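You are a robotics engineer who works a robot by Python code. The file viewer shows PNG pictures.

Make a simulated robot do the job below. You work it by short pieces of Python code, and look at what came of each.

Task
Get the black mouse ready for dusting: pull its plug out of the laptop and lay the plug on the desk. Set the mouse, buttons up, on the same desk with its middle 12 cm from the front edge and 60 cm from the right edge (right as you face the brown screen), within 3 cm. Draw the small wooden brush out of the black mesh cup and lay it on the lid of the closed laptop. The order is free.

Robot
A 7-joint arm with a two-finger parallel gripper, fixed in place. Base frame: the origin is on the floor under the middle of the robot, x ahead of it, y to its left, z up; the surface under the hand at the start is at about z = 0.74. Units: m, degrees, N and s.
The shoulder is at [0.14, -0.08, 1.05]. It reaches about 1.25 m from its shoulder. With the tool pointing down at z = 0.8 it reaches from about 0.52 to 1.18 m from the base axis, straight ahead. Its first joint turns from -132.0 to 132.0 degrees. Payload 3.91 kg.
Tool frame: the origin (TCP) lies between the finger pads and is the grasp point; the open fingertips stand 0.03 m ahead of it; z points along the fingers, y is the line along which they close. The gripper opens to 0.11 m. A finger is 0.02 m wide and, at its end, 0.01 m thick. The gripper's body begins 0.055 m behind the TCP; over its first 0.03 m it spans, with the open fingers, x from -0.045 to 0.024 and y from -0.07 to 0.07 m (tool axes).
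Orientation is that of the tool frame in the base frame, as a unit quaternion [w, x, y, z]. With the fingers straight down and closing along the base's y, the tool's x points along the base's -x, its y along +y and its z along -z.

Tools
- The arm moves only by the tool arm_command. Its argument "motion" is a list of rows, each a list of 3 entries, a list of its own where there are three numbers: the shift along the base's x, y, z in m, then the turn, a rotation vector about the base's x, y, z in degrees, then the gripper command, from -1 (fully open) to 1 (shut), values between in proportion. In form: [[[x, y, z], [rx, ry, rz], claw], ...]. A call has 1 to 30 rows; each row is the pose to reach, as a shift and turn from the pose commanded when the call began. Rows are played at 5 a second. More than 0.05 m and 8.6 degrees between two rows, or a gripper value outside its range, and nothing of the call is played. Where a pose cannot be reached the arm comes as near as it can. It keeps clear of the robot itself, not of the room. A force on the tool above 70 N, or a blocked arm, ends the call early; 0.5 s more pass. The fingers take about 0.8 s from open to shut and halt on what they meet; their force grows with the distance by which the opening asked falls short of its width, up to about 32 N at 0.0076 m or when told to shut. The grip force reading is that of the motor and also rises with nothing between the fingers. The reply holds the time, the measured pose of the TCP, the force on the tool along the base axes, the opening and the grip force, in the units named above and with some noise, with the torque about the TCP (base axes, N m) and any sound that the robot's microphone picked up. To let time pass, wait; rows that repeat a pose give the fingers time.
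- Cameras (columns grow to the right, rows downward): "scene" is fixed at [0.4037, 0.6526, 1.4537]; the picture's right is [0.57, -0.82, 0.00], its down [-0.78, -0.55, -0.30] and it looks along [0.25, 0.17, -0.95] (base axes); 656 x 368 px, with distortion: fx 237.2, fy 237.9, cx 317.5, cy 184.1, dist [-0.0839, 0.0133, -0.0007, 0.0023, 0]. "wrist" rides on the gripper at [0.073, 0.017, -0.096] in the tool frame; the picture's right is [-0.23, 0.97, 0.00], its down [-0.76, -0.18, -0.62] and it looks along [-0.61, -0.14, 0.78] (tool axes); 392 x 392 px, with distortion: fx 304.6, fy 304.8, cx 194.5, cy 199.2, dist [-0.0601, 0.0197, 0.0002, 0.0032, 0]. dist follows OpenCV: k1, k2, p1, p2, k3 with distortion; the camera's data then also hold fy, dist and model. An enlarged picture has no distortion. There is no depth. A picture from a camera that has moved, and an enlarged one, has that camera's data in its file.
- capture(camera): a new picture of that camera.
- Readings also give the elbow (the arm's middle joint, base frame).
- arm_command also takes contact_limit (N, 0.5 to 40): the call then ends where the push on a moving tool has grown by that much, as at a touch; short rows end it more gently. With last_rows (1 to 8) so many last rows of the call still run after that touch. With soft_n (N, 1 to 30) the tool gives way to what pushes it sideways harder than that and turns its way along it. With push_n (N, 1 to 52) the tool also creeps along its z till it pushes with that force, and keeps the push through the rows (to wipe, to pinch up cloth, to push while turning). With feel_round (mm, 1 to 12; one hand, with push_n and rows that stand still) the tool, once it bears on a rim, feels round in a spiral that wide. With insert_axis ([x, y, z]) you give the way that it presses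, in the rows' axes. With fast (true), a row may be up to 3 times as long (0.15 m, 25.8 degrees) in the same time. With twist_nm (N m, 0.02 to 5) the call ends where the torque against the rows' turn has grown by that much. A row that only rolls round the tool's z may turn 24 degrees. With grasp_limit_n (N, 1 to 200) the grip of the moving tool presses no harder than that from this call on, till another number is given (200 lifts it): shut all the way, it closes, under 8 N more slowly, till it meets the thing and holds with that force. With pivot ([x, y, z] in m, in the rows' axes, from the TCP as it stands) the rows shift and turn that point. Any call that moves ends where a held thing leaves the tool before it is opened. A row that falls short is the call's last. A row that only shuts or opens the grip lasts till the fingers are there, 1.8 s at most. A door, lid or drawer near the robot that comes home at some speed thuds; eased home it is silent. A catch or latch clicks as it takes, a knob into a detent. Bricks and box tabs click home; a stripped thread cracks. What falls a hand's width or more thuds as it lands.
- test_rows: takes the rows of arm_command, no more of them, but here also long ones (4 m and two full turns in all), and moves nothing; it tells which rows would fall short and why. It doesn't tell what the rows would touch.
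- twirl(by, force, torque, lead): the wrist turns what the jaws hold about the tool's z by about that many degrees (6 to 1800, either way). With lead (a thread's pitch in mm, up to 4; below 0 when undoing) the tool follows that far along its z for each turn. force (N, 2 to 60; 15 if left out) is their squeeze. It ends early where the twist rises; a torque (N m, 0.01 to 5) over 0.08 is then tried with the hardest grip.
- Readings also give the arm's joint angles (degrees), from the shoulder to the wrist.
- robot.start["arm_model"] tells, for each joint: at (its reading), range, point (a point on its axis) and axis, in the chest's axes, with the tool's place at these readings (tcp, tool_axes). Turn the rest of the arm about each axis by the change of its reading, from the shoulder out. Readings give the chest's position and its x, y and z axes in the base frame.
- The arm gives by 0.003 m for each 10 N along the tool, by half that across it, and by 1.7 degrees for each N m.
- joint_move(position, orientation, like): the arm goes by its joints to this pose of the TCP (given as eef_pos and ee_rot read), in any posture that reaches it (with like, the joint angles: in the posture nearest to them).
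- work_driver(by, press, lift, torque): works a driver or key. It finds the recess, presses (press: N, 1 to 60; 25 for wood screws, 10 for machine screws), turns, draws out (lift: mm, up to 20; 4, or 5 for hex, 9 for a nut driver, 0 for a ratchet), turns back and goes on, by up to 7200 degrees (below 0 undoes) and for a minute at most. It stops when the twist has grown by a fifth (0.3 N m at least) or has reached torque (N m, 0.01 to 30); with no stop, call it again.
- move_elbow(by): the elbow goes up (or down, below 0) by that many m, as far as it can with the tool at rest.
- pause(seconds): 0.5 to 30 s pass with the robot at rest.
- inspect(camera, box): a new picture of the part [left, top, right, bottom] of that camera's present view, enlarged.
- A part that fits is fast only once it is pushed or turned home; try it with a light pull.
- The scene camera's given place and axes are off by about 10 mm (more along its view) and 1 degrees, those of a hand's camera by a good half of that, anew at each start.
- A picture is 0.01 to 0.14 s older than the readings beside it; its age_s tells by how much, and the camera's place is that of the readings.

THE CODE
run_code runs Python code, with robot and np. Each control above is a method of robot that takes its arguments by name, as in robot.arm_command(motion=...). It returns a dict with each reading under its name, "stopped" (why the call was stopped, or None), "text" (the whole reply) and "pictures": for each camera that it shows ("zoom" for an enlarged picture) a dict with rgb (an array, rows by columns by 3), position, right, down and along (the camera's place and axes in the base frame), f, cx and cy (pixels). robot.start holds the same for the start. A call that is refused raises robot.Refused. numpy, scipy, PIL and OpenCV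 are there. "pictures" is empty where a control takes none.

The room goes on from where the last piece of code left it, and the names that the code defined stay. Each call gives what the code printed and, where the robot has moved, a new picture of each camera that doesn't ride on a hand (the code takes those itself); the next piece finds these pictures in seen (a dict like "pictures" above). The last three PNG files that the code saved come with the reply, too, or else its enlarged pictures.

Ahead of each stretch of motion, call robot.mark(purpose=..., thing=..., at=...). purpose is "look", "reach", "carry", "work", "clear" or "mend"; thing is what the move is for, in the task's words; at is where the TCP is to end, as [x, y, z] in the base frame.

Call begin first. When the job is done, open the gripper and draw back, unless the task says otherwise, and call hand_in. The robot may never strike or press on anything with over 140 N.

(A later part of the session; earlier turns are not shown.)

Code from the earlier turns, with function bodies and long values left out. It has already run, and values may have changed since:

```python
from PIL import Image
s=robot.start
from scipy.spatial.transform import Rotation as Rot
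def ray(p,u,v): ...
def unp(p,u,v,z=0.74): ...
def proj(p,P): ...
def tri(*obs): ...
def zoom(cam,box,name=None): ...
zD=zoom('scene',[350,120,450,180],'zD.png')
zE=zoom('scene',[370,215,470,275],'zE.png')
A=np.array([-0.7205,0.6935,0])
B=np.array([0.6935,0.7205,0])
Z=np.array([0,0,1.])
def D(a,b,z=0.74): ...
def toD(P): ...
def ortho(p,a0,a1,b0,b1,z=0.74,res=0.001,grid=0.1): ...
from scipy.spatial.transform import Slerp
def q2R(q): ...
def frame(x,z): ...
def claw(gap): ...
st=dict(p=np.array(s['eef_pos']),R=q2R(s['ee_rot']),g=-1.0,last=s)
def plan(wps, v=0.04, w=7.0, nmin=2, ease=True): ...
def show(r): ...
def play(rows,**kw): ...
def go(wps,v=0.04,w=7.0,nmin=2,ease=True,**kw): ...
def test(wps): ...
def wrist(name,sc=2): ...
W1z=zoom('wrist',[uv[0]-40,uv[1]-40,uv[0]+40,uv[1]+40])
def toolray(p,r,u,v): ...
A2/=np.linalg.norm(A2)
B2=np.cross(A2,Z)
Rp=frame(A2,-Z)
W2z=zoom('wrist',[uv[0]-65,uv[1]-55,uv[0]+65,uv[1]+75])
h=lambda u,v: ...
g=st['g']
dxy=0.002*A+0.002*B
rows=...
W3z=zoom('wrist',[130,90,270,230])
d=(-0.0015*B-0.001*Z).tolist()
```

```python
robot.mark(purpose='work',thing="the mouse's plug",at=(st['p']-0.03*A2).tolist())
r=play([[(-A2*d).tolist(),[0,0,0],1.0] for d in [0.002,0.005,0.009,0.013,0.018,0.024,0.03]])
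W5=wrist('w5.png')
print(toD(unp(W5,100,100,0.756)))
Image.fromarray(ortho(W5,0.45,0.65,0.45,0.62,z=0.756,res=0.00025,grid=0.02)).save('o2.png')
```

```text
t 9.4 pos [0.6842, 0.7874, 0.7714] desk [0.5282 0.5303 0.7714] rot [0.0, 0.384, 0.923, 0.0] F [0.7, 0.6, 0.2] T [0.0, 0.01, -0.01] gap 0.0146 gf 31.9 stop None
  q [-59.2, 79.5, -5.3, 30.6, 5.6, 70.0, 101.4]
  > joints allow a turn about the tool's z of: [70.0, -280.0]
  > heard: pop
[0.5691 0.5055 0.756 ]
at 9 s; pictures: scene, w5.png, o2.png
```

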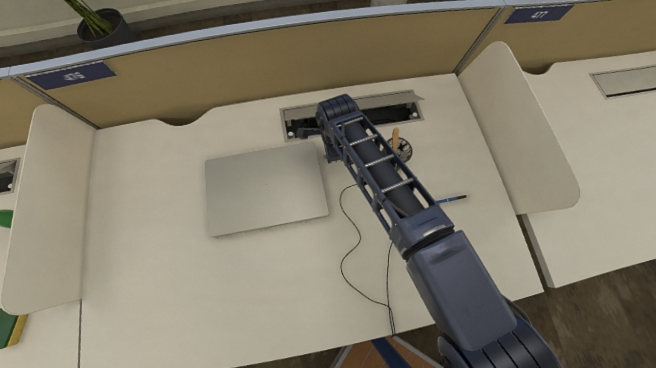

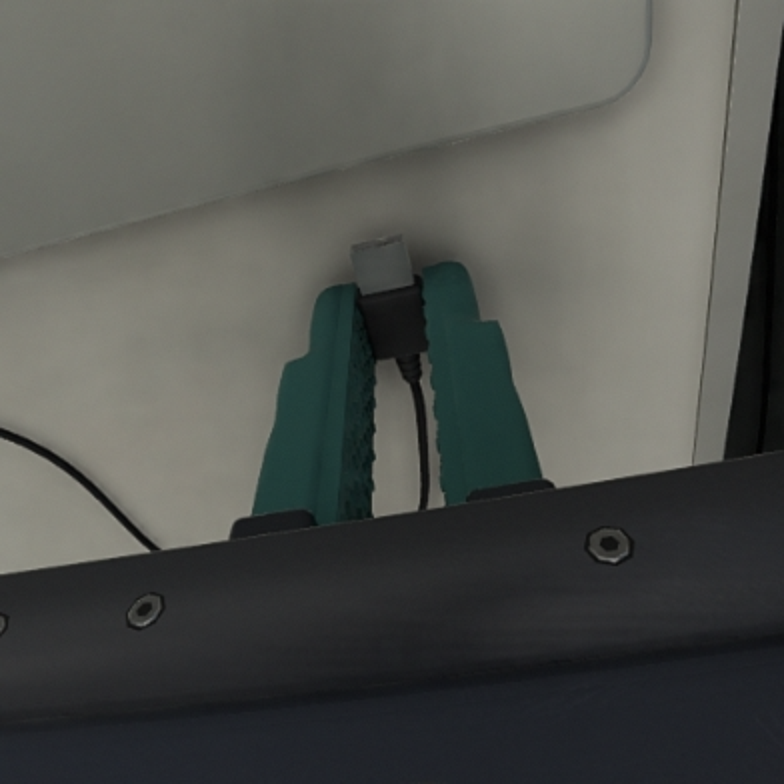

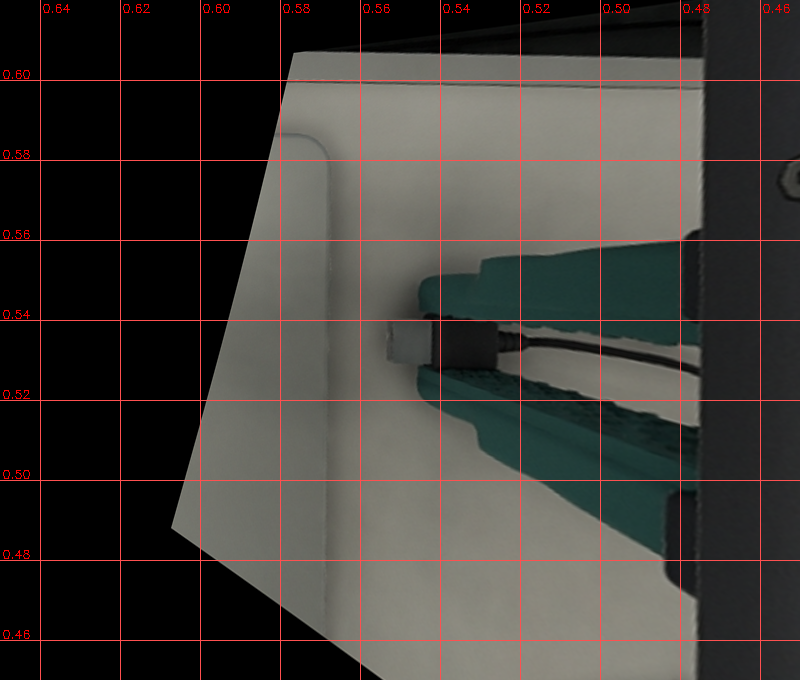

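```python
T=D(0.503,0.520,0.769)
robot.mark(purpose='carry',thing="the mouse's plug",at=T.tolist())
dxy=T-st['p'];dxy[2]=0
rows=[[(dxy*f+Z*dz).tolist(),[0,0,0],1.0] for f,dz in [(0.17,0.001),(0.34,0.0015),(0.51,0.0015),(0.68,0.0015),(0.85,0.001),(1,0),(1,-0.001),(1,-0.002),(1,-0.003),(1,-0.004),(1,-0.005)]]
r=play(rows,contact_limit=2)
W6=wrist('w6.png')
```

```text
** using measured pose; commanded was [0.6952 0.7625 0.7655]
t 11.8 pos [0.696, 0.7616, 0.77] desk [0.5018 0.5199 0.77  ] rot [0.0, 0.383, 0.924, 0.0] F [-0.3, -1.6, 0.8] T [-0.01, 0.02, 0.02] gap 0.0145 gf 32.3 stop stopped in row 9: the force on the tool changed by as much as was asked; the commanded pose now lies on the row's line, as far along as the tool got
  q [-58.2, 75.8, -5.2, 38.6, 5.6, 65.8, 99.7]
  > joints allow a turn about the tool's z of: [80.0, -290.0]
  > stopped in row 9: the force on the tool changed by as much as was asked; the commanded pose now lies on the row's line, as far along as the tool got
at 12 s; pictures: scene, w6.png
```

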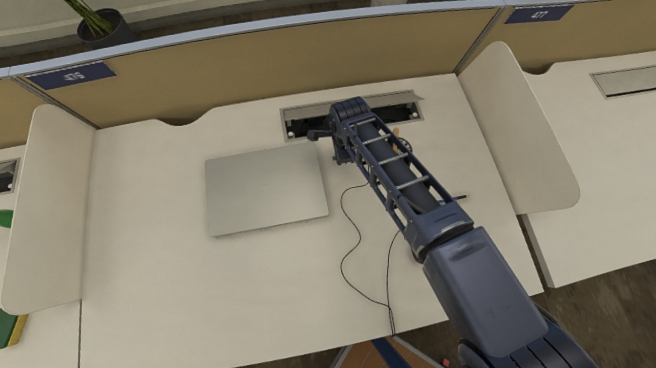

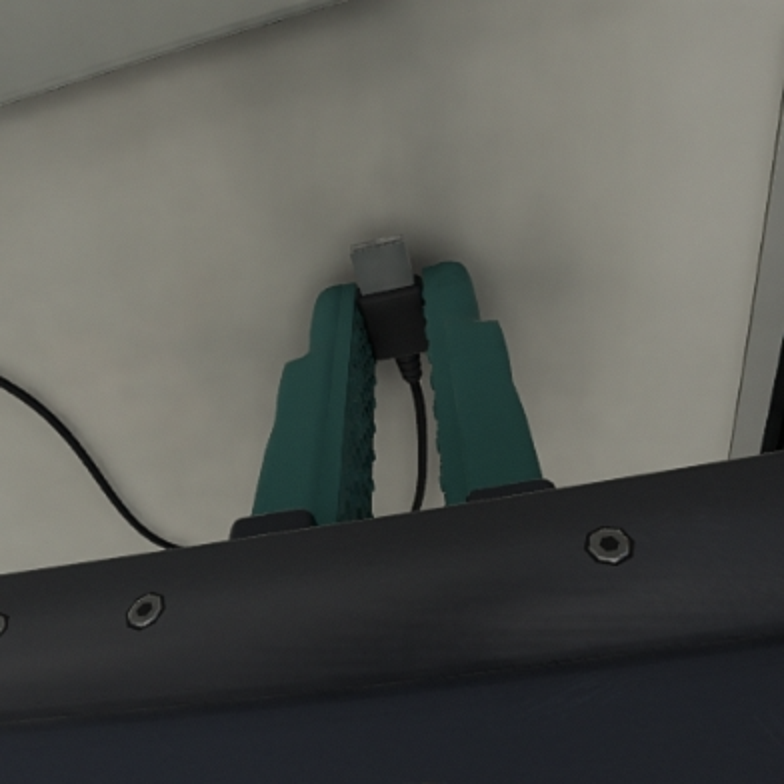

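```python
for uv in [(288,61),(350,296),(261,191),(390,168),(238,95),(349,76)]: print(toD(unp(zE,*uv,0.755)))
Rm=frame(-B2,-Z)
test([(D(0.50,0.51,0.84),Rp,0),(D(0.335,0.21,0.87),Rm,0),(D(0.335,0.21,0.775),Rm,0),(D(0.47,0.16,0.83),Rm,0),(D(0.605,0.115,0.775),Rm,0)])
robot.mark(purpose='clear',thing="the mouse's plug",at=(st['p']+0.05*Z).tolist())
g=claw(0.04)
r=play([[[0,0,0.001],[0,0,0],claw(0.028)],[[0,0,0.0015],[0,0,0],g],[[0,0,0.003],[0,0,0],g],[[0,0,0.02],[0,0,0],g],[[0,0,0.05],[0,0,0],g]])
W7=wrist('w7.png')
```

```text
[0.3346 0.273  0.755 ]
[0.3407 0.1607 0.755 ]
[0.3674 0.2152 0.755 ]
[0.302  0.2135 0.755 ]
[0.3643 0.2617 0.755 ]
[0.307 0.26  0.755]
every row is in reach
t 13.4 pos [0.6967, 0.7609, 0.8204] desk [0.5009 0.5199 0.8204] rot [0.0, 0.383, 0.924, 0.0] F [0.1, 0.6, 0.0] T [-0.02, 0.0, 0.01] gap 0.0395 gf 0.0 stop None
  q [-58.2, 72.5, -5.4, 39.7, 5.5, 68.0, 99.6]
  > joints allow a turn about the tool's z of: [80.0, -290.0]
at 13 s; pictures: scene, w7.png
```

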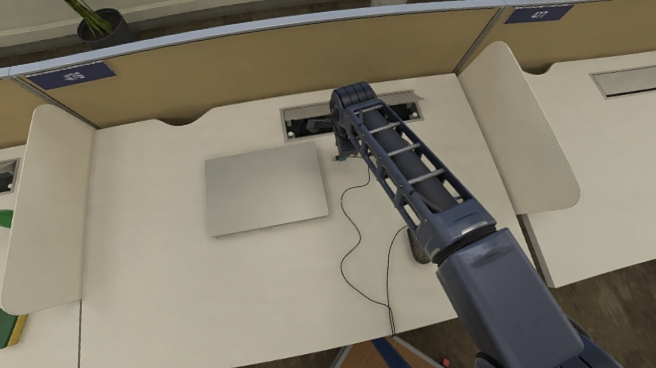

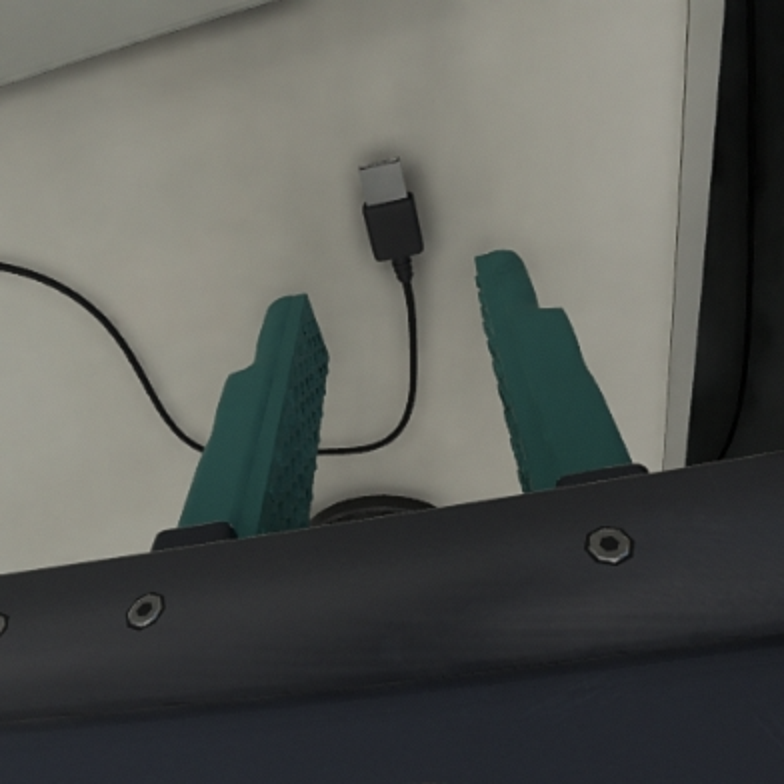

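```python
def mid(R0,R1,t): return Slerp([0,1],Rot.concatenate([R0,R1]))(t)
Rm=frame(-(B-0.045*A),-Z)
robot.mark(purpose='reach',thing="the black mouse",at=D(0.333,0.208,0.775).tolist())
r=go([(D(0.48,0.39,0.875),mid(st['R'],Rm,0.33),claw(0.06)),(D(0.333,0.208,0.86),Rm,claw(0.095))],v=0.045,w=8)
W8=wrist('w8.png')
Image.fromarray(ortho(W8,0.2,0.5,0.08,0.36,z=0.755,res=0.0004,grid=0.02)).save('o2.png')
```

```text
t 16.7 pos [0.5988, 0.4207, 0.8611] desk [0.3355 0.2069 0.8611] rot [0.002, -0.371, 0.928, -0.002] F [0.0, 0.0, -0.1] T [0.01, -0.02, -0.02] gap 0.0962 gf 0.1 stop None
  q [-36.8, 38.0, 13.8, 108.7, -15.3, 35.1, 16.7]
  > joints allow a turn about the tool's z of: [220.0, -230.0]
at 17 s; pictures: scene, w8.png, o2.png
```

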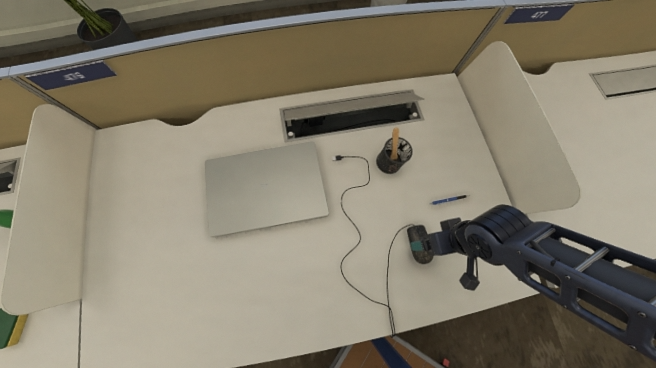

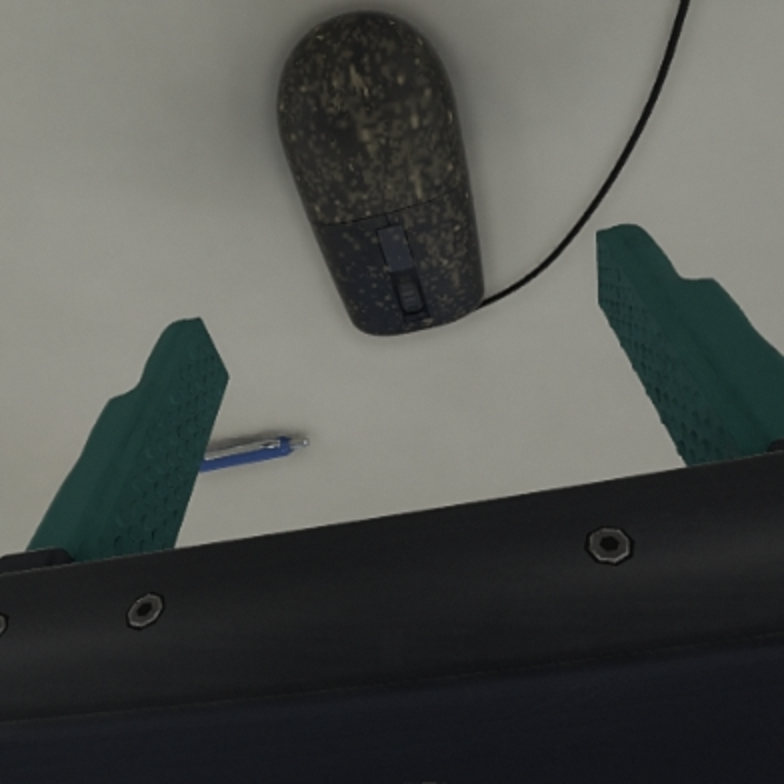

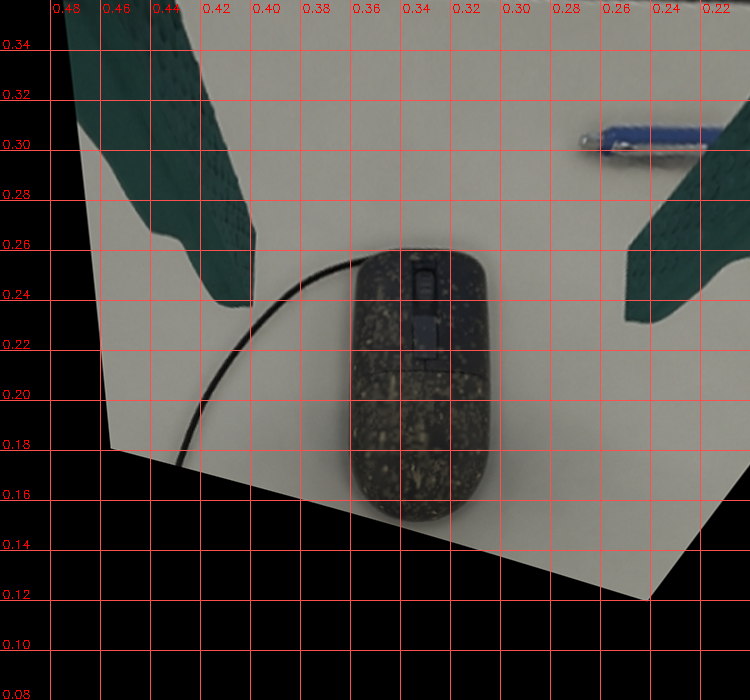

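```python
Rm=frame(-(B-0.03*A),-Z)
print(toD(st['p']),toD(robot.capture(camera='wrist').get('eef_pos',st['last']['eef_pos'])))
r=go([(D(0.329,0.201,0.81),Rm,claw(0.088)),(D(0.329,0.201,0.7745),Rm,claw(0.08))],v=0.035)
W9=wrist('w9.png')
if abs(r['ft_force'][2])<2 and not r['stopped']:
    r=play([[[0,0,0],[0,0,0],1.0]],grasp_limit_n=14)
W10=wrist('w10.png')
```

```text
[0.333 0.208 0.86 ] [0.3355 0.2069 0.8611]
t 18.1 pos [0.6002, 0.412, 0.7734] desk [0.3284 0.2016 0.7734] rot [0.0, -0.381, 0.925, -0.002] F [0.1, -0.2, 0.0] T [-0.02, 0.01, 0.0] gap 0.08 gf 0.0 stop None
  q [-38.3, 45.0, 11.1, 109.0, -17.7, 27.7, 17.3]
  > joints allow a turn about the tool's z of: [220.0, -230.0]
t 19.8 pos [0.6003, 0.412, 0.7737] desk [0.3283 0.2017 0.7737] rot [0.0, -0.381, 0.925, -0.002] F [0.1, -0.5, 0.8] T [-0.01, 0.0, -0.02] gap 0.0587 gf 12.8 stop None
  q [-38.2, 45.0, 11.2, 109.0, -17.7, 27.8, 17.2]
  > mean force: [0.1, 0.11, 0.2]
  > joints allow a turn about the tool's z of: [220.0, -230.0]
at 20 s; pictures: scene, w9.png, w10.png
```

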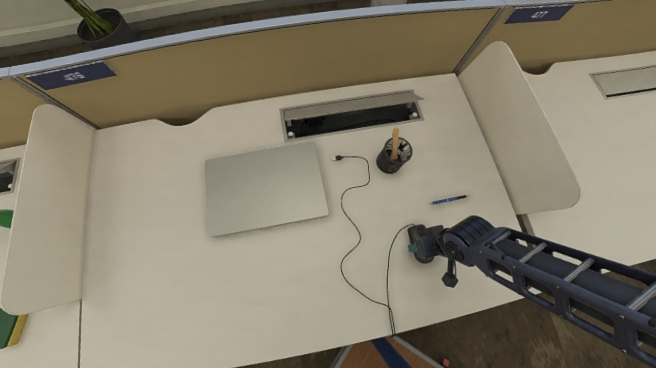

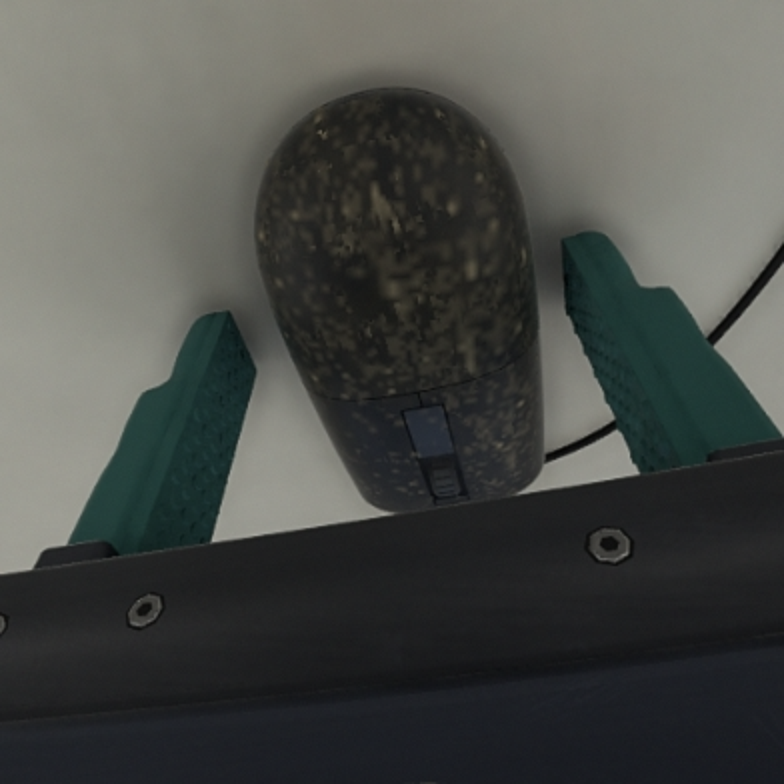

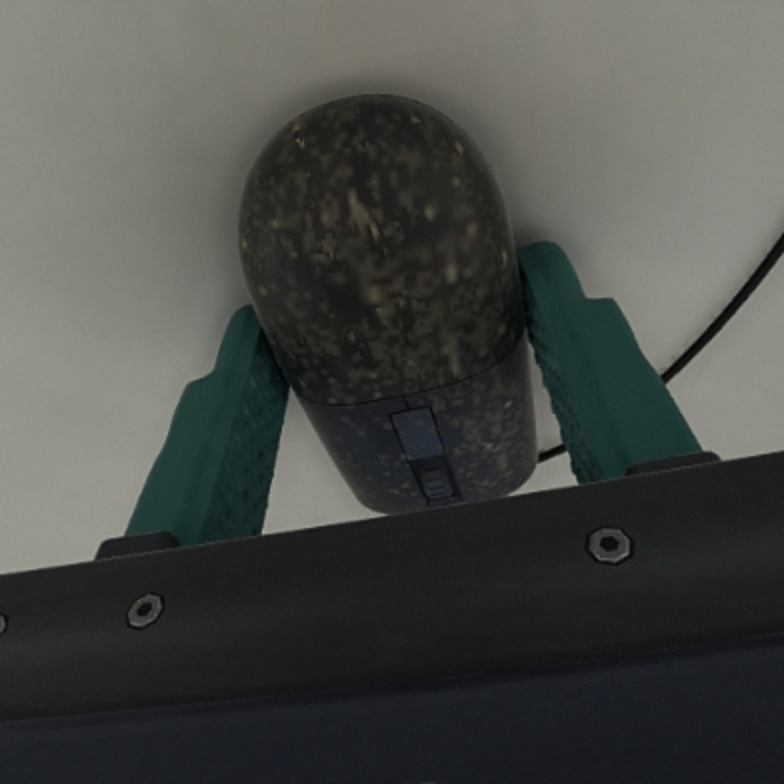

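```python
TM=D(0.603,0.109,0.774)
robot.mark(purpose='carry',thing="the black mouse",at=TM.tolist())
r=go([(D(0.345,0.2,0.82),Rm,1),(D(0.46,0.19,0.875),Rm,1),(D(0.585,0.15,0.85),Rm,1)],v=0.033)
W11=wrist('w11.png')
zG=zoom('scene',[260,200,480,368],'zG.png')
```

```text
t 22.4 pos [0.3799, 0.5536, 0.8508] desk [0.5853 0.1509 0.8508] rot [0.0, -0.381, 0.925, 0.0] F [-0.1, -0.4, -1.1] T [0.02, 0.02, -0.02] gap 0.0587 gf 12.7 stop None
  q [-58.4, 38.6, 13.9, 109.1, -15.5, 34.0, 37.6]
  > joints allow a turn about the tool's z of: [200.0, -250.0]
at 23 s; pictures: scene, w11.png, zG.png
```

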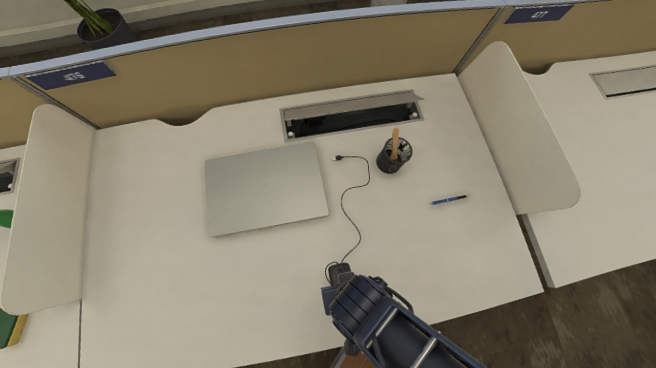

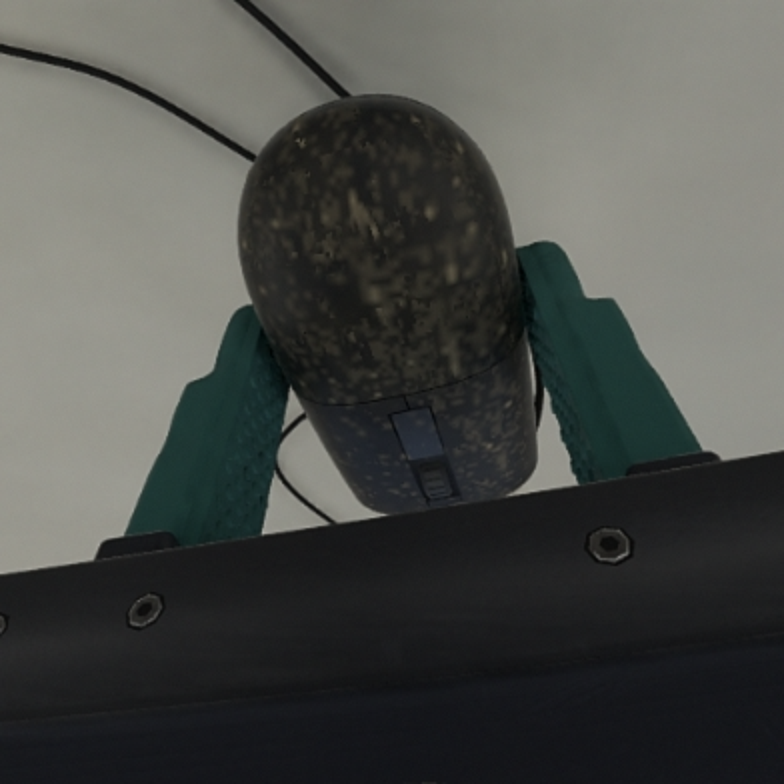

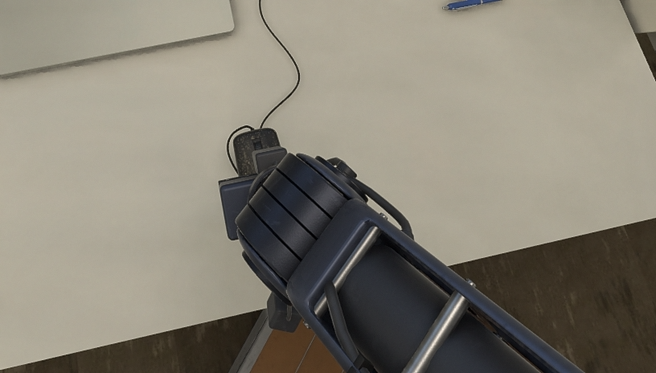

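```python
zH=zoom('scene',[305,245,385,300],'zH.png')
Image.fromarray(ortho(W11,0.42,0.75,0.02,0.36,z=0.7415,res=0.0004,grid=0.02)).save('o2.png')
W11z=zoom('wrist',[220,130,320,260]);Image.fromarray(W11z['rgb']).resize((784,784),Image.BICUBIC).save('w11z.png')
```

```text
at 23 s; pictures: zH.png, o2.png, w11z.png
```

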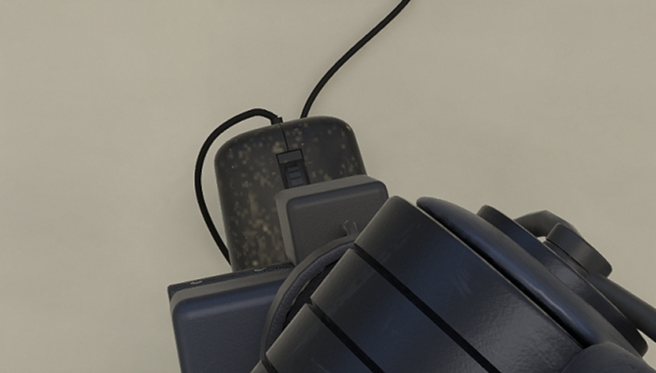

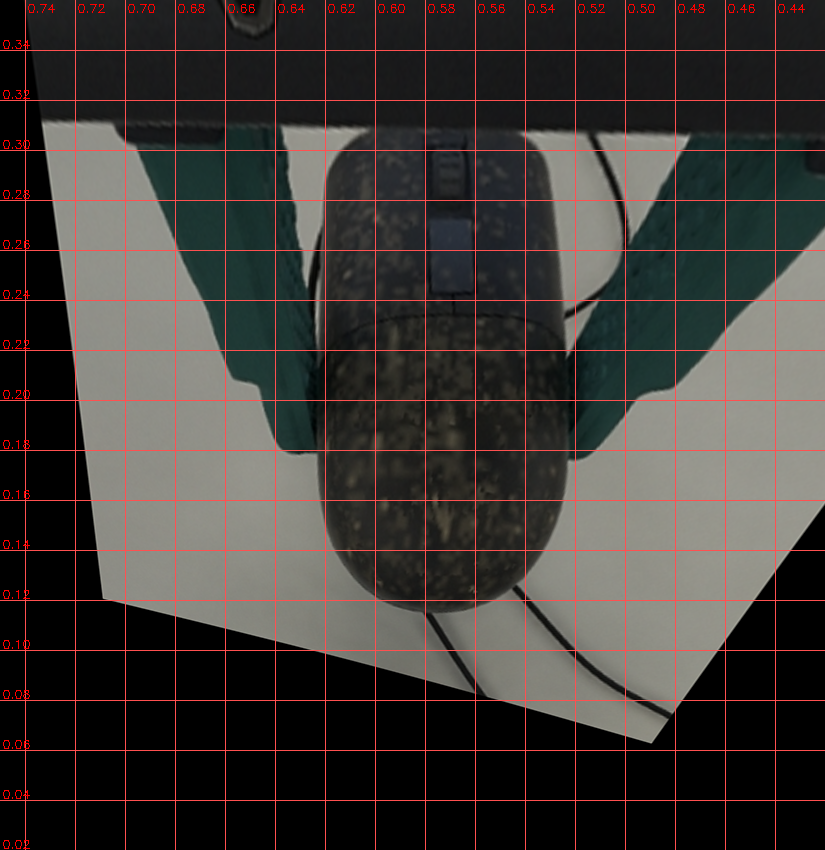

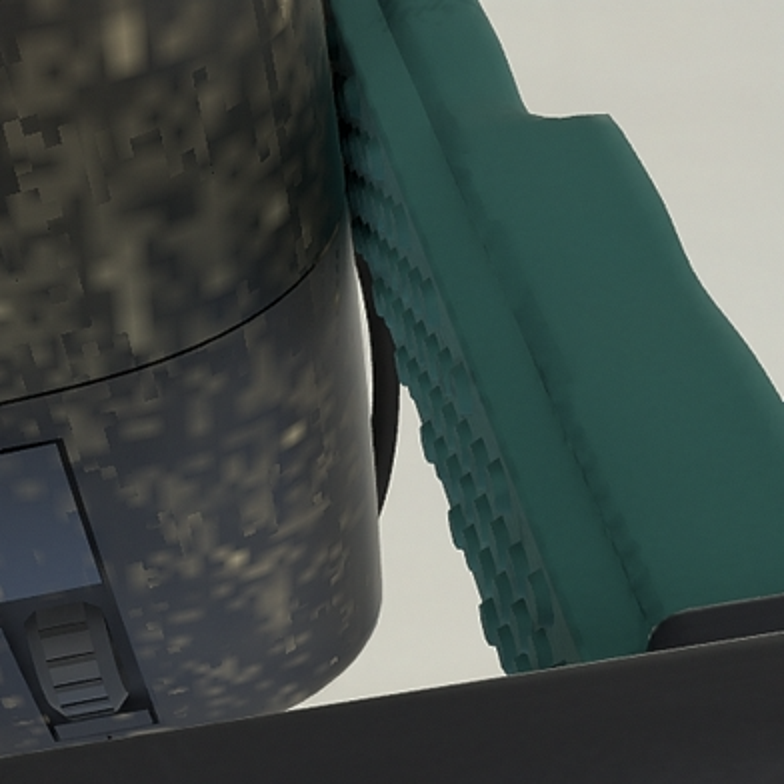

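```python
Rm2=Rot.from_rotvec([0,0,100],degrees=True)*Rm
TM=D(0.603,0.116,0.774)
robot.mark(purpose='carry',thing="the black mouse",at=TM.tolist())
r=go([(D(0.603,0.125,0.84),mid(Rm,Rm2,0.6),1),(D(0.607,0.110,0.808),Rm2,1)],v=0.033,w=8)
W12=wrist('w12.png')
zG=zoom('scene',[260,220,460,368],'zG.png')
Image.fromarray(ortho(W12,0.45,0.78,-0.05,0.28,z=0.7415,res=0.0004,grid=0.02)).save('o2.png')
```

```text
t 26.0 pos [0.3362, 0.5404, 0.8078] desk [0.6077 0.111  0.8078] rot [0.001, 0.953, -0.304, 0.001] F [-0.7, -0.4, 0.6] T [0.01, 0.02, -0.02] gap 0.0587 gf 12.4 stop None
  q [-45.7, 45.6, 34.1, 112.8, -44.0, 35.4, -35.2]
  > joints allow a turn about the tool's z of: [300.0, -150.0]
at 26 s; pictures: scene, w12.png, zG.png, o2.png
```

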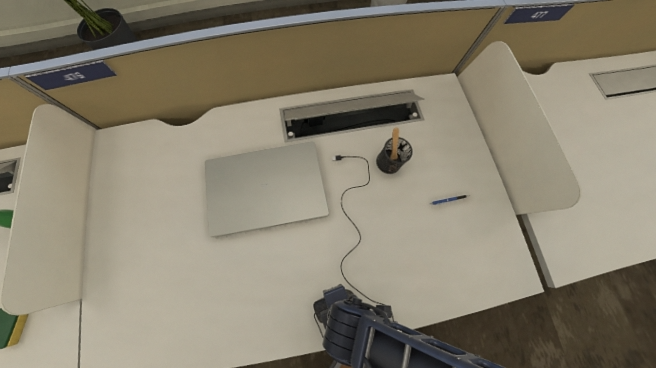

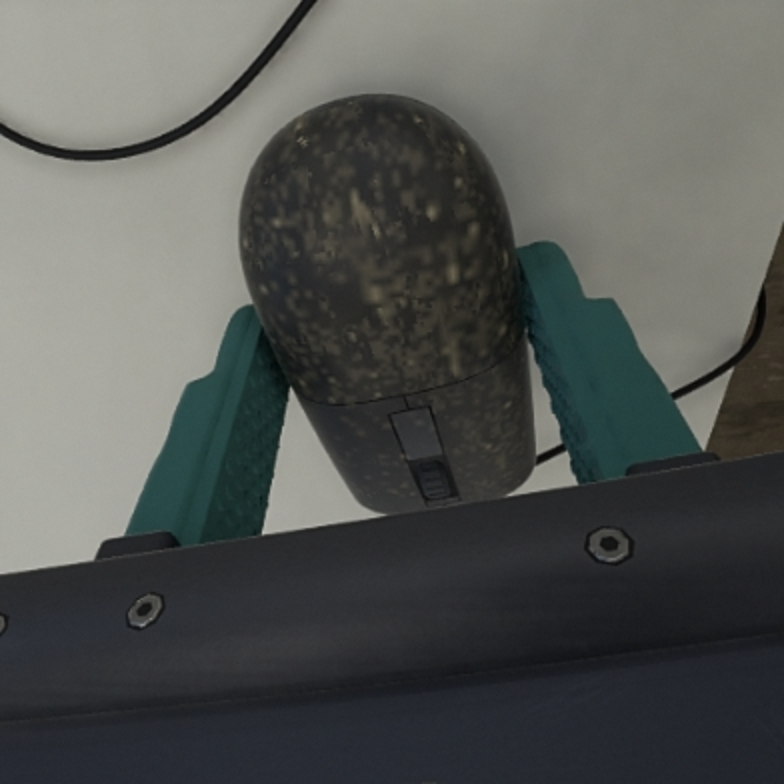

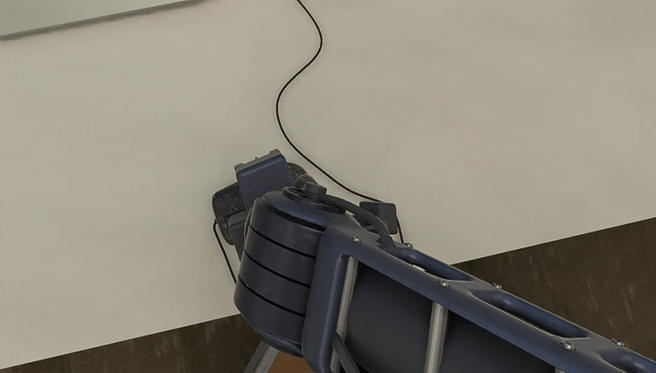

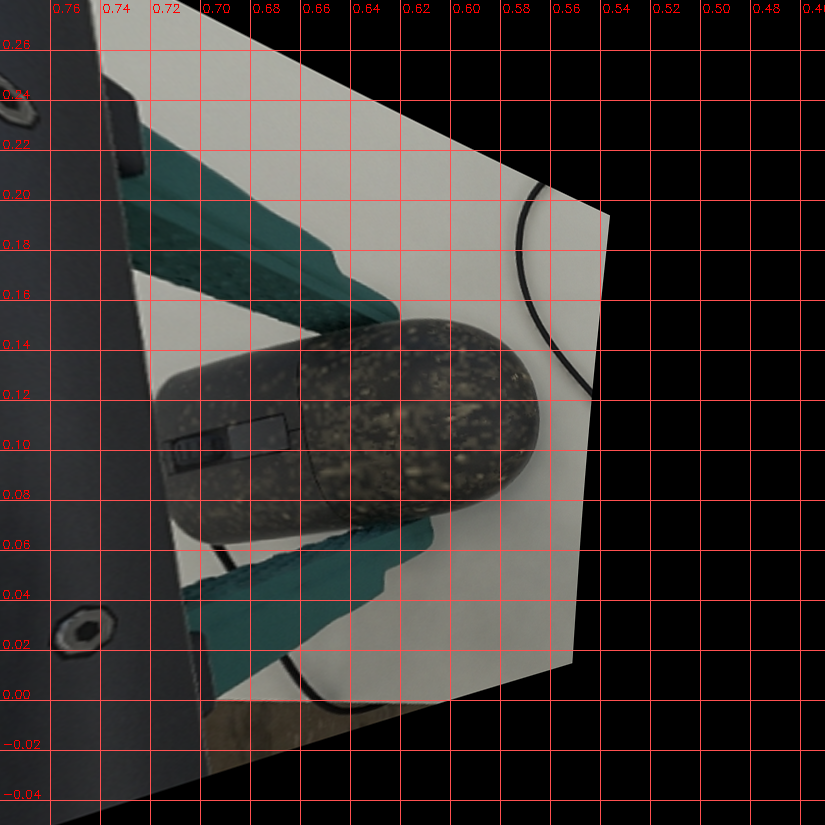

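```python
T=D(0.601,0.114,0.7745);dxy=T-st['p'];dz0=dxy[2];dxy[2]=0;print(dz0)
rows=[[(dxy*f+Z*dz).tolist(),[0,0,0],1.0] for f,dz in [(0.25,-0.0045),(0.5,-0.009),(0.75,-0.0135),(1,-0.018),(1,-0.023),(1,-0.027),(1,-0.030),(1,-0.032),(1,-0.0335),(1,-0.035),(1,-0.036)]]
r=play(rows,contact_limit=2.5)
W13=wrist('w13.png')
```

```text
-0.033500000000000196
** using measured pose; commanded was [0.343  0.5379 0.772 ]
t 31.2 pos [0.3436, 0.5381, 0.7752] desk [0.6008 0.1145 0.7752] rot [0.0, 0.952, -0.305, 0.002] F [0.0, -0.1, 1.1] T [0.01, -0.02, 0.04] gap 0.0587 gf 12.6 stop stopped in row 11: the force on the tool changed by as much as was asked; the commanded pose now lies on the row's line, as far along as the tool got
  q [-46.9, 48.2, 31.5, 112.3, -46.2, 32.9, -34.0]
  > joints allow a turn about the tool's z of: [300.0, -150.0]
  > stopped in row 11: the force on the tool changed by as much as was asked; the commanded pose now lies on the row's line, as far along as the tool got
at 31 s; pictures: scene, w13.png
```

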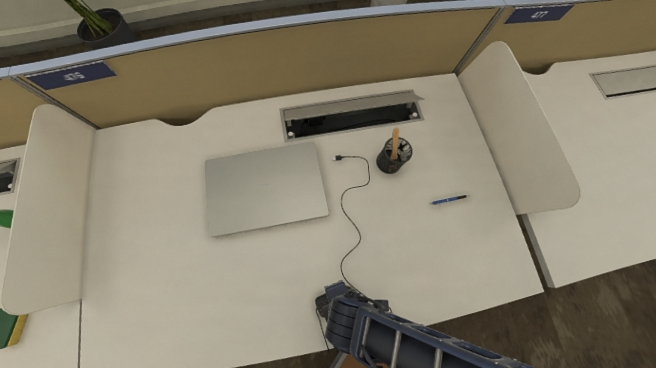

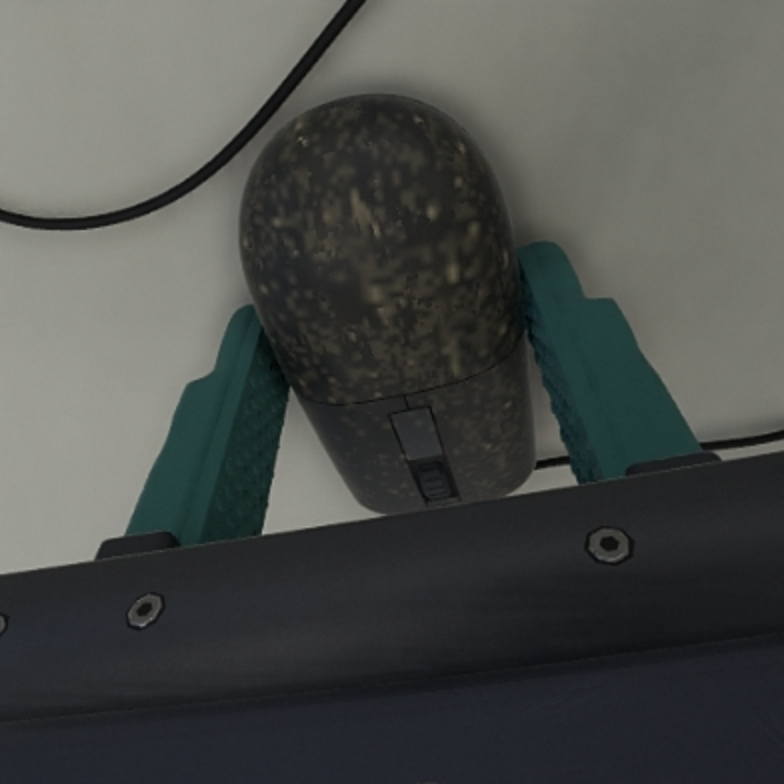

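```python
zK=zoom('scene',[372,122,422,150]);zL=zoom('scene',[372,148,422,176])
Image.fromarray(np.vstack([zK['rgb'],np.clip(255*(zL['rgb']/255.)**0.6,0,255).astype(np.uint8)])).save('zK.png')
Image.fromarray(np.clip(255*(zD['rgb']/255.)**0.65,0,255).astype(np.uint8)).crop((150,30,450,350)).resize((900,960),Image.BICUBIC).save('zD3.png')
from scipy.optimize import least_squares
def fitc(P):
    P=np.array(P)[:,:2];f=least_squares(lambda x:np.linalg.norm(P-x[:2],axis=1)-x[2],np.r_[P.mean(0),0.04]);return f.x,np.abs(f.fun).max()
base=[(174,262),(180,290),(200,317),(230,332),(260,336),(290,330),(178,238)]
rim=[(222,180),(232,143),(258,120),(330,114),(370,138),(395,175),(399,205),(385,243),(355,266),(320,273),(280,266),(245,242),(227,210)]
print('base',fitc([toD(unp(zD,*uv,0.742)) for uv in base]))
for z in [0.82,0.83,0.835,0.84,0.85]: print(z,fitc([toD(unp(zD,*uv,z)) for uv in rim]))
for z in [0.85,0.87,0.89,0.91]: print('top',toD(unp(zD,299,56,z)))
for z in [0.745,0.75]: print('bristle',toD(unp(zD,252,318,z)),toD(unp(zD,295,312,z)))
for z in [0.78,0.79,0.8,0.81]: print('ferrule',toD(unp(zD,261,250,z)),toD(unp(zD,305,243,z)))
print(toD(zD['position']))
```

```text
base (array([0.3528, 0.4857, 0.0404]), np.float64(0.000542250687590777))
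0.82 (array([0.3439, 0.4912, 0.0432]), np.float64(0.000815303413764075))
0.83 (array([0.3486, 0.4872, 0.0426]), np.float64(0.0008024376500404135))
0.835 (array([0.3509, 0.4852, 0.0422]), np.float64(0.0007960047681882451))
0.84 (array([0.3532, 0.4832, 0.0419]), np.float64(0.0007895718862976214))
0.85 (array([0.3578, 0.4792, 0.0412]), np.float64(0.0007767061225821756))
top [0.3423 0.5477 0.85  ]
top [0.352  0.5375 0.87  ]
top [0.3618 0.5272 0.89  ]
top [0.3716 0.517  0.91  ]
bristle [0.3609 0.4558 0.745 ] [0.3377 0.4547 0.745 ]
bristle [0.3629 0.4543 0.75  ] [0.3398 0.4532 0.75  ]
ferrule [0.3597 0.4798 0.78  ] [0.3366 0.4792 0.78  ]
ferrule [0.3638 0.4762 0.79  ] [0.341  0.4756 0.79  ]
ferrule [0.3679 0.4726 0.8   ] [0.3455 0.472  0.8   ]
ferrule [0.372 0.469 0.81 ] [0.3499 0.4685 0.81  ]
[0.6369 0.2387 1.4537]
at 31 s; pictures: zK.png, zD3.png
```

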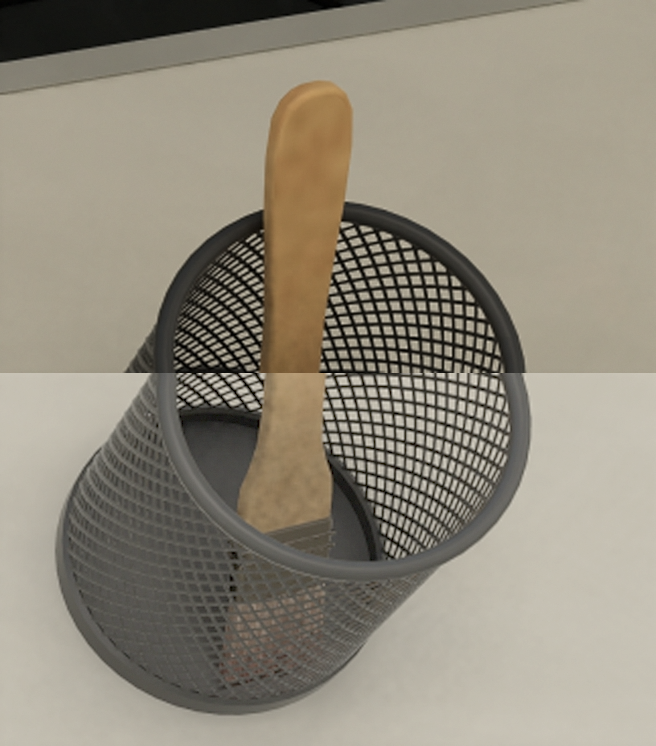

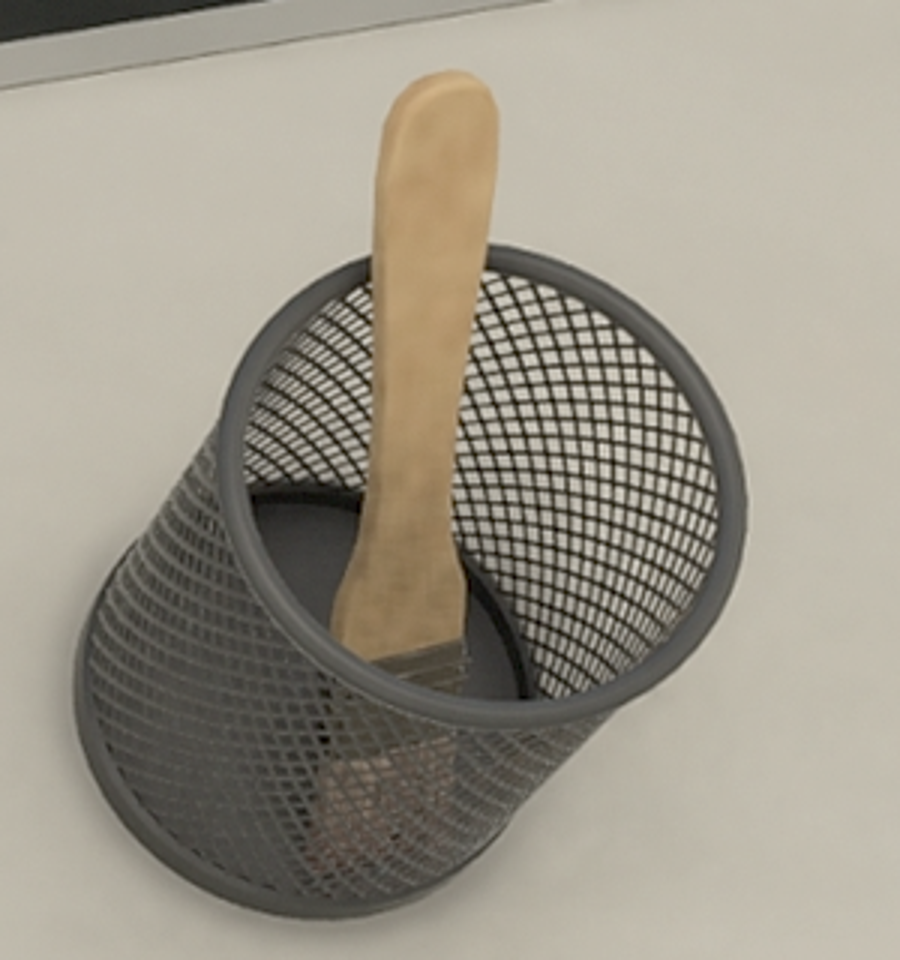

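```python
th=np.radians(64);zb=np.cos(th)*B2-np.sin(th)*Z;Rb=frame(-B2,zb)
G=D(0.347,0.519,0.856);TB=G-0.0265*zb;PB=TB-0.06*zb
u=np.cos(np.radians(56))*B2+np.sin(np.radians(56))*Z
Rl=frame(A2,-np.cos(np.radians(30))*Z+np.sin(np.radians(30))*A2)
test([(st['p']+0.05*Z,st['R'],0),(D(0.48,0.30,0.93),mid(st['R'],Rb,0.55),0),(PB,Rb,0),(TB,Rb,0),(TB+0.04*u+0.09*Z,Rb,0),(D(0.55,0.48,0.95),mid(Rb,Rl,0.6),0),(D(0.67,0.46,0.83),Rl,0),(D(0.67,0.46,0.785),Rl,0)])
```

```text
would fall short: row 7, 8 (row 7: joint 7 at its end (1 is at the shoulder); short by 0.026 m and 48.0 degrees; another posture of the arm reaches the last pose)
at 31 s; pictures: scene
```

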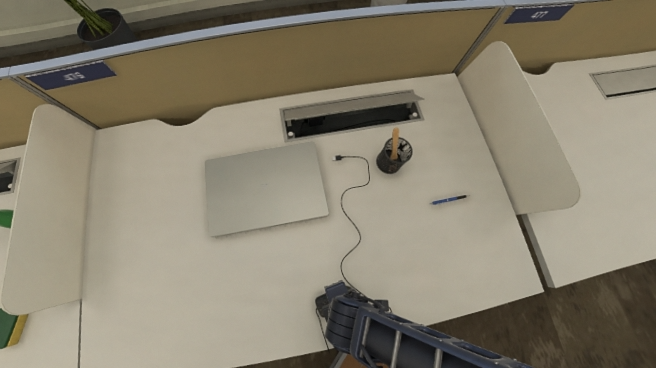

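```python
am=s['arm_model'];C0=np.array(s['chest position'])
def fk(q):
    R=Rot.identity();t=np.zeros(3);J=[];pts=[]
    for i in range(7):
        ax=R.apply(am['axis'][i]);ax/=np.linalg.norm(ax);p=R.apply(am['point'][i])+t
        Ri=Rot.from_rotvec(ax*np.radians(q[i]-am['at'][i]));R=Ri*R;t=Ri.apply(t-p)+p;J.append(ax);pts.append(p+C0)
    P=R.apply(am['tcp'])+t+C0;Rt=R*Rot.from_matrix(np.array(am['tool_axes']).T)
    return P,Rt,np.array([np.r_[np.cross(a,P-p),a] for a,p in zip(J,pts)]).T,pts
def sim(wps,q=None):
    q=np.array(st['last']['joint angles'] if q is None else q,float);p0,R0,_,_=fk(q)
    for p1,R1,_ in wps:
        for t in np.linspace(0,1,40):
            p=p0+(p1-p0)*t;R=mid(R0,R1,t)
            for k in range(2):
                P,Rt,J,pts=fk(q);e=np.r_[p-P,(R*Rt.inv()).as_rotvec()]
                q+=np.degrees(J.T@np.linalg.solve(J@J.T+1e-5*np.eye(6),e))
        print(q.round(0),'elbow',toD(pts[3]),'wrist',toD(pts[5]));p0,R0=p1,R1
wp=[(st['p']+0.05*Z,st['R'],0),(D(0.48,0.30,0.93),mid(st['R'],Rb,0.55),0),(PB,Rb,0),(TB,Rb,0),(TB+0.04*u+0.09*Z,Rb,0),(D(0.55,0.48,0.95),mid(Rb,Rl,0.6),0),(D(0.67,0.46,0.83),Rl,0),(D(0.67,0.46,0.785),Rl,0)]
sim(wp)
print([np.degrees((R*st['R'].inv()).as_rotvec()) for _,R,_ in wp])
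```

```text
[-44.  44.  35. 113. -43.  37. -37.] elbow [ 0.3318 -0.0665  1.4121] wrist [0.6015 0.1141 1.0302]
[-37.  40.  27. 100. -28.  31. -11.] elbow [ 0.2811 -0.0976  1.4427] wrist [0.4599 0.2487 1.1275]
[-41.  49.  12.  78. -20.  29.  17.] elbow [ 0.288  -0.0358  1.3732] wrist [0.3491 0.3912 1.118 ]
[-42.  55.  11.  73. -21.  28.  17.] elbow [ 0.2904 -0.0051  1.3271] wrist [0.3487 0.4176 1.0641]
[-40.  51.  14.  66. -19.  39.  14.] elbow [ 0.2853 -0.0264  1.3599] wrist [0.3483 0.4399 1.1872]
[-52.  58.  12.  56.   2.  59.  65.] elbow [0.3759 0.0049 1.3043] wrist [0.5032 0.4642 1.149 ]
[-55.  67.  15.  55.  19.  52.  93.] elbow [0.4047 0.0359 1.2226] wrist [0.5675 0.4584 1.0075]
[-55.  70.  15.  54.  19.  51.  92.] elbow [0.4062 0.0443 1.1944] wrist [0.5675 0.4584 0.9625]
[array([0., 0., 0.]), array([ 16.3017,   1.4189, -53.5413]), array([ 29.6395,   2.5799, -97.3479]), array([ 29.6395,   2.5799, -97.3479]), array([ 29.6395,   2.5799, -97.3479]), array([  -4.2536,   18.5608, -151.9909]), array([ 33.6144, -28.5143, 165.2217]), array([ 33.6144, -28.5143, 165.2217])]
at 31 s; pictures: none, as the robot has not moved
```

```python
robot.mark(purpose='clear',thing="the black mouse",at=(st['p']+0.05*Z).tolist())
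g=claw(0.082)
r=play([[[0,0,0],[0,0,0],g],[[0,0,0.018],[0,0,0],g],[[0,0,0.05],[0,0,0],g]])
W14=wrist('w14.png')
robot.mark(purpose='reach',thing="the small wooden brush",at=TB.tolist())
R0=st['R']
r=go([(D(0.57,0.16,0.875),mid(R0,Rb,0.17),claw(0.075)),(D(0.40,0.40,0.96),mid(R0,Rb,0.85),claw(0.05)),(TB-0.07*zb,Rb,claw(0.05))],v=0.045,w=8)
W15=wrist('w15.png')
zG=zoom('scene',[280,230,480,368],'zG.png')
```

```text
t 32.9 pos [0.3431, 0.5383, 0.8256] desk [0.6012 0.1143 0.8256] rot [0.0, 0.952, -0.305, 0.002] F [-0.5, 0.3, 0.5] T [-0.06, -0.01, 0.01] gap 0.0816 gf 0.1 stop None
  q [-44.3, 44.3, 35.2, 112.8, -42.7, 36.7, -36.9]
  > joints allow a turn about the tool's z of: [300.0, -150.0]
t 36.3 pos [0.7763, 0.6241, 0.9416] desk [0.3486 0.4766 0.9416] rot [0.208, -0.374, 0.9, 0.087] F [-0.4, -0.4, 0.5] T [0.0, 0.03, 0.0] gap 0.0503 gf 0.1 stop None
  q [-41.3, 47.9, 11.3, 78.6, -19.1, 29.0, 16.6]
  > joints allow a turn about the tool's z of: [210.0, -220.0]
at 36 s; pictures: scene, w14.png, w15.png, zG.png
```

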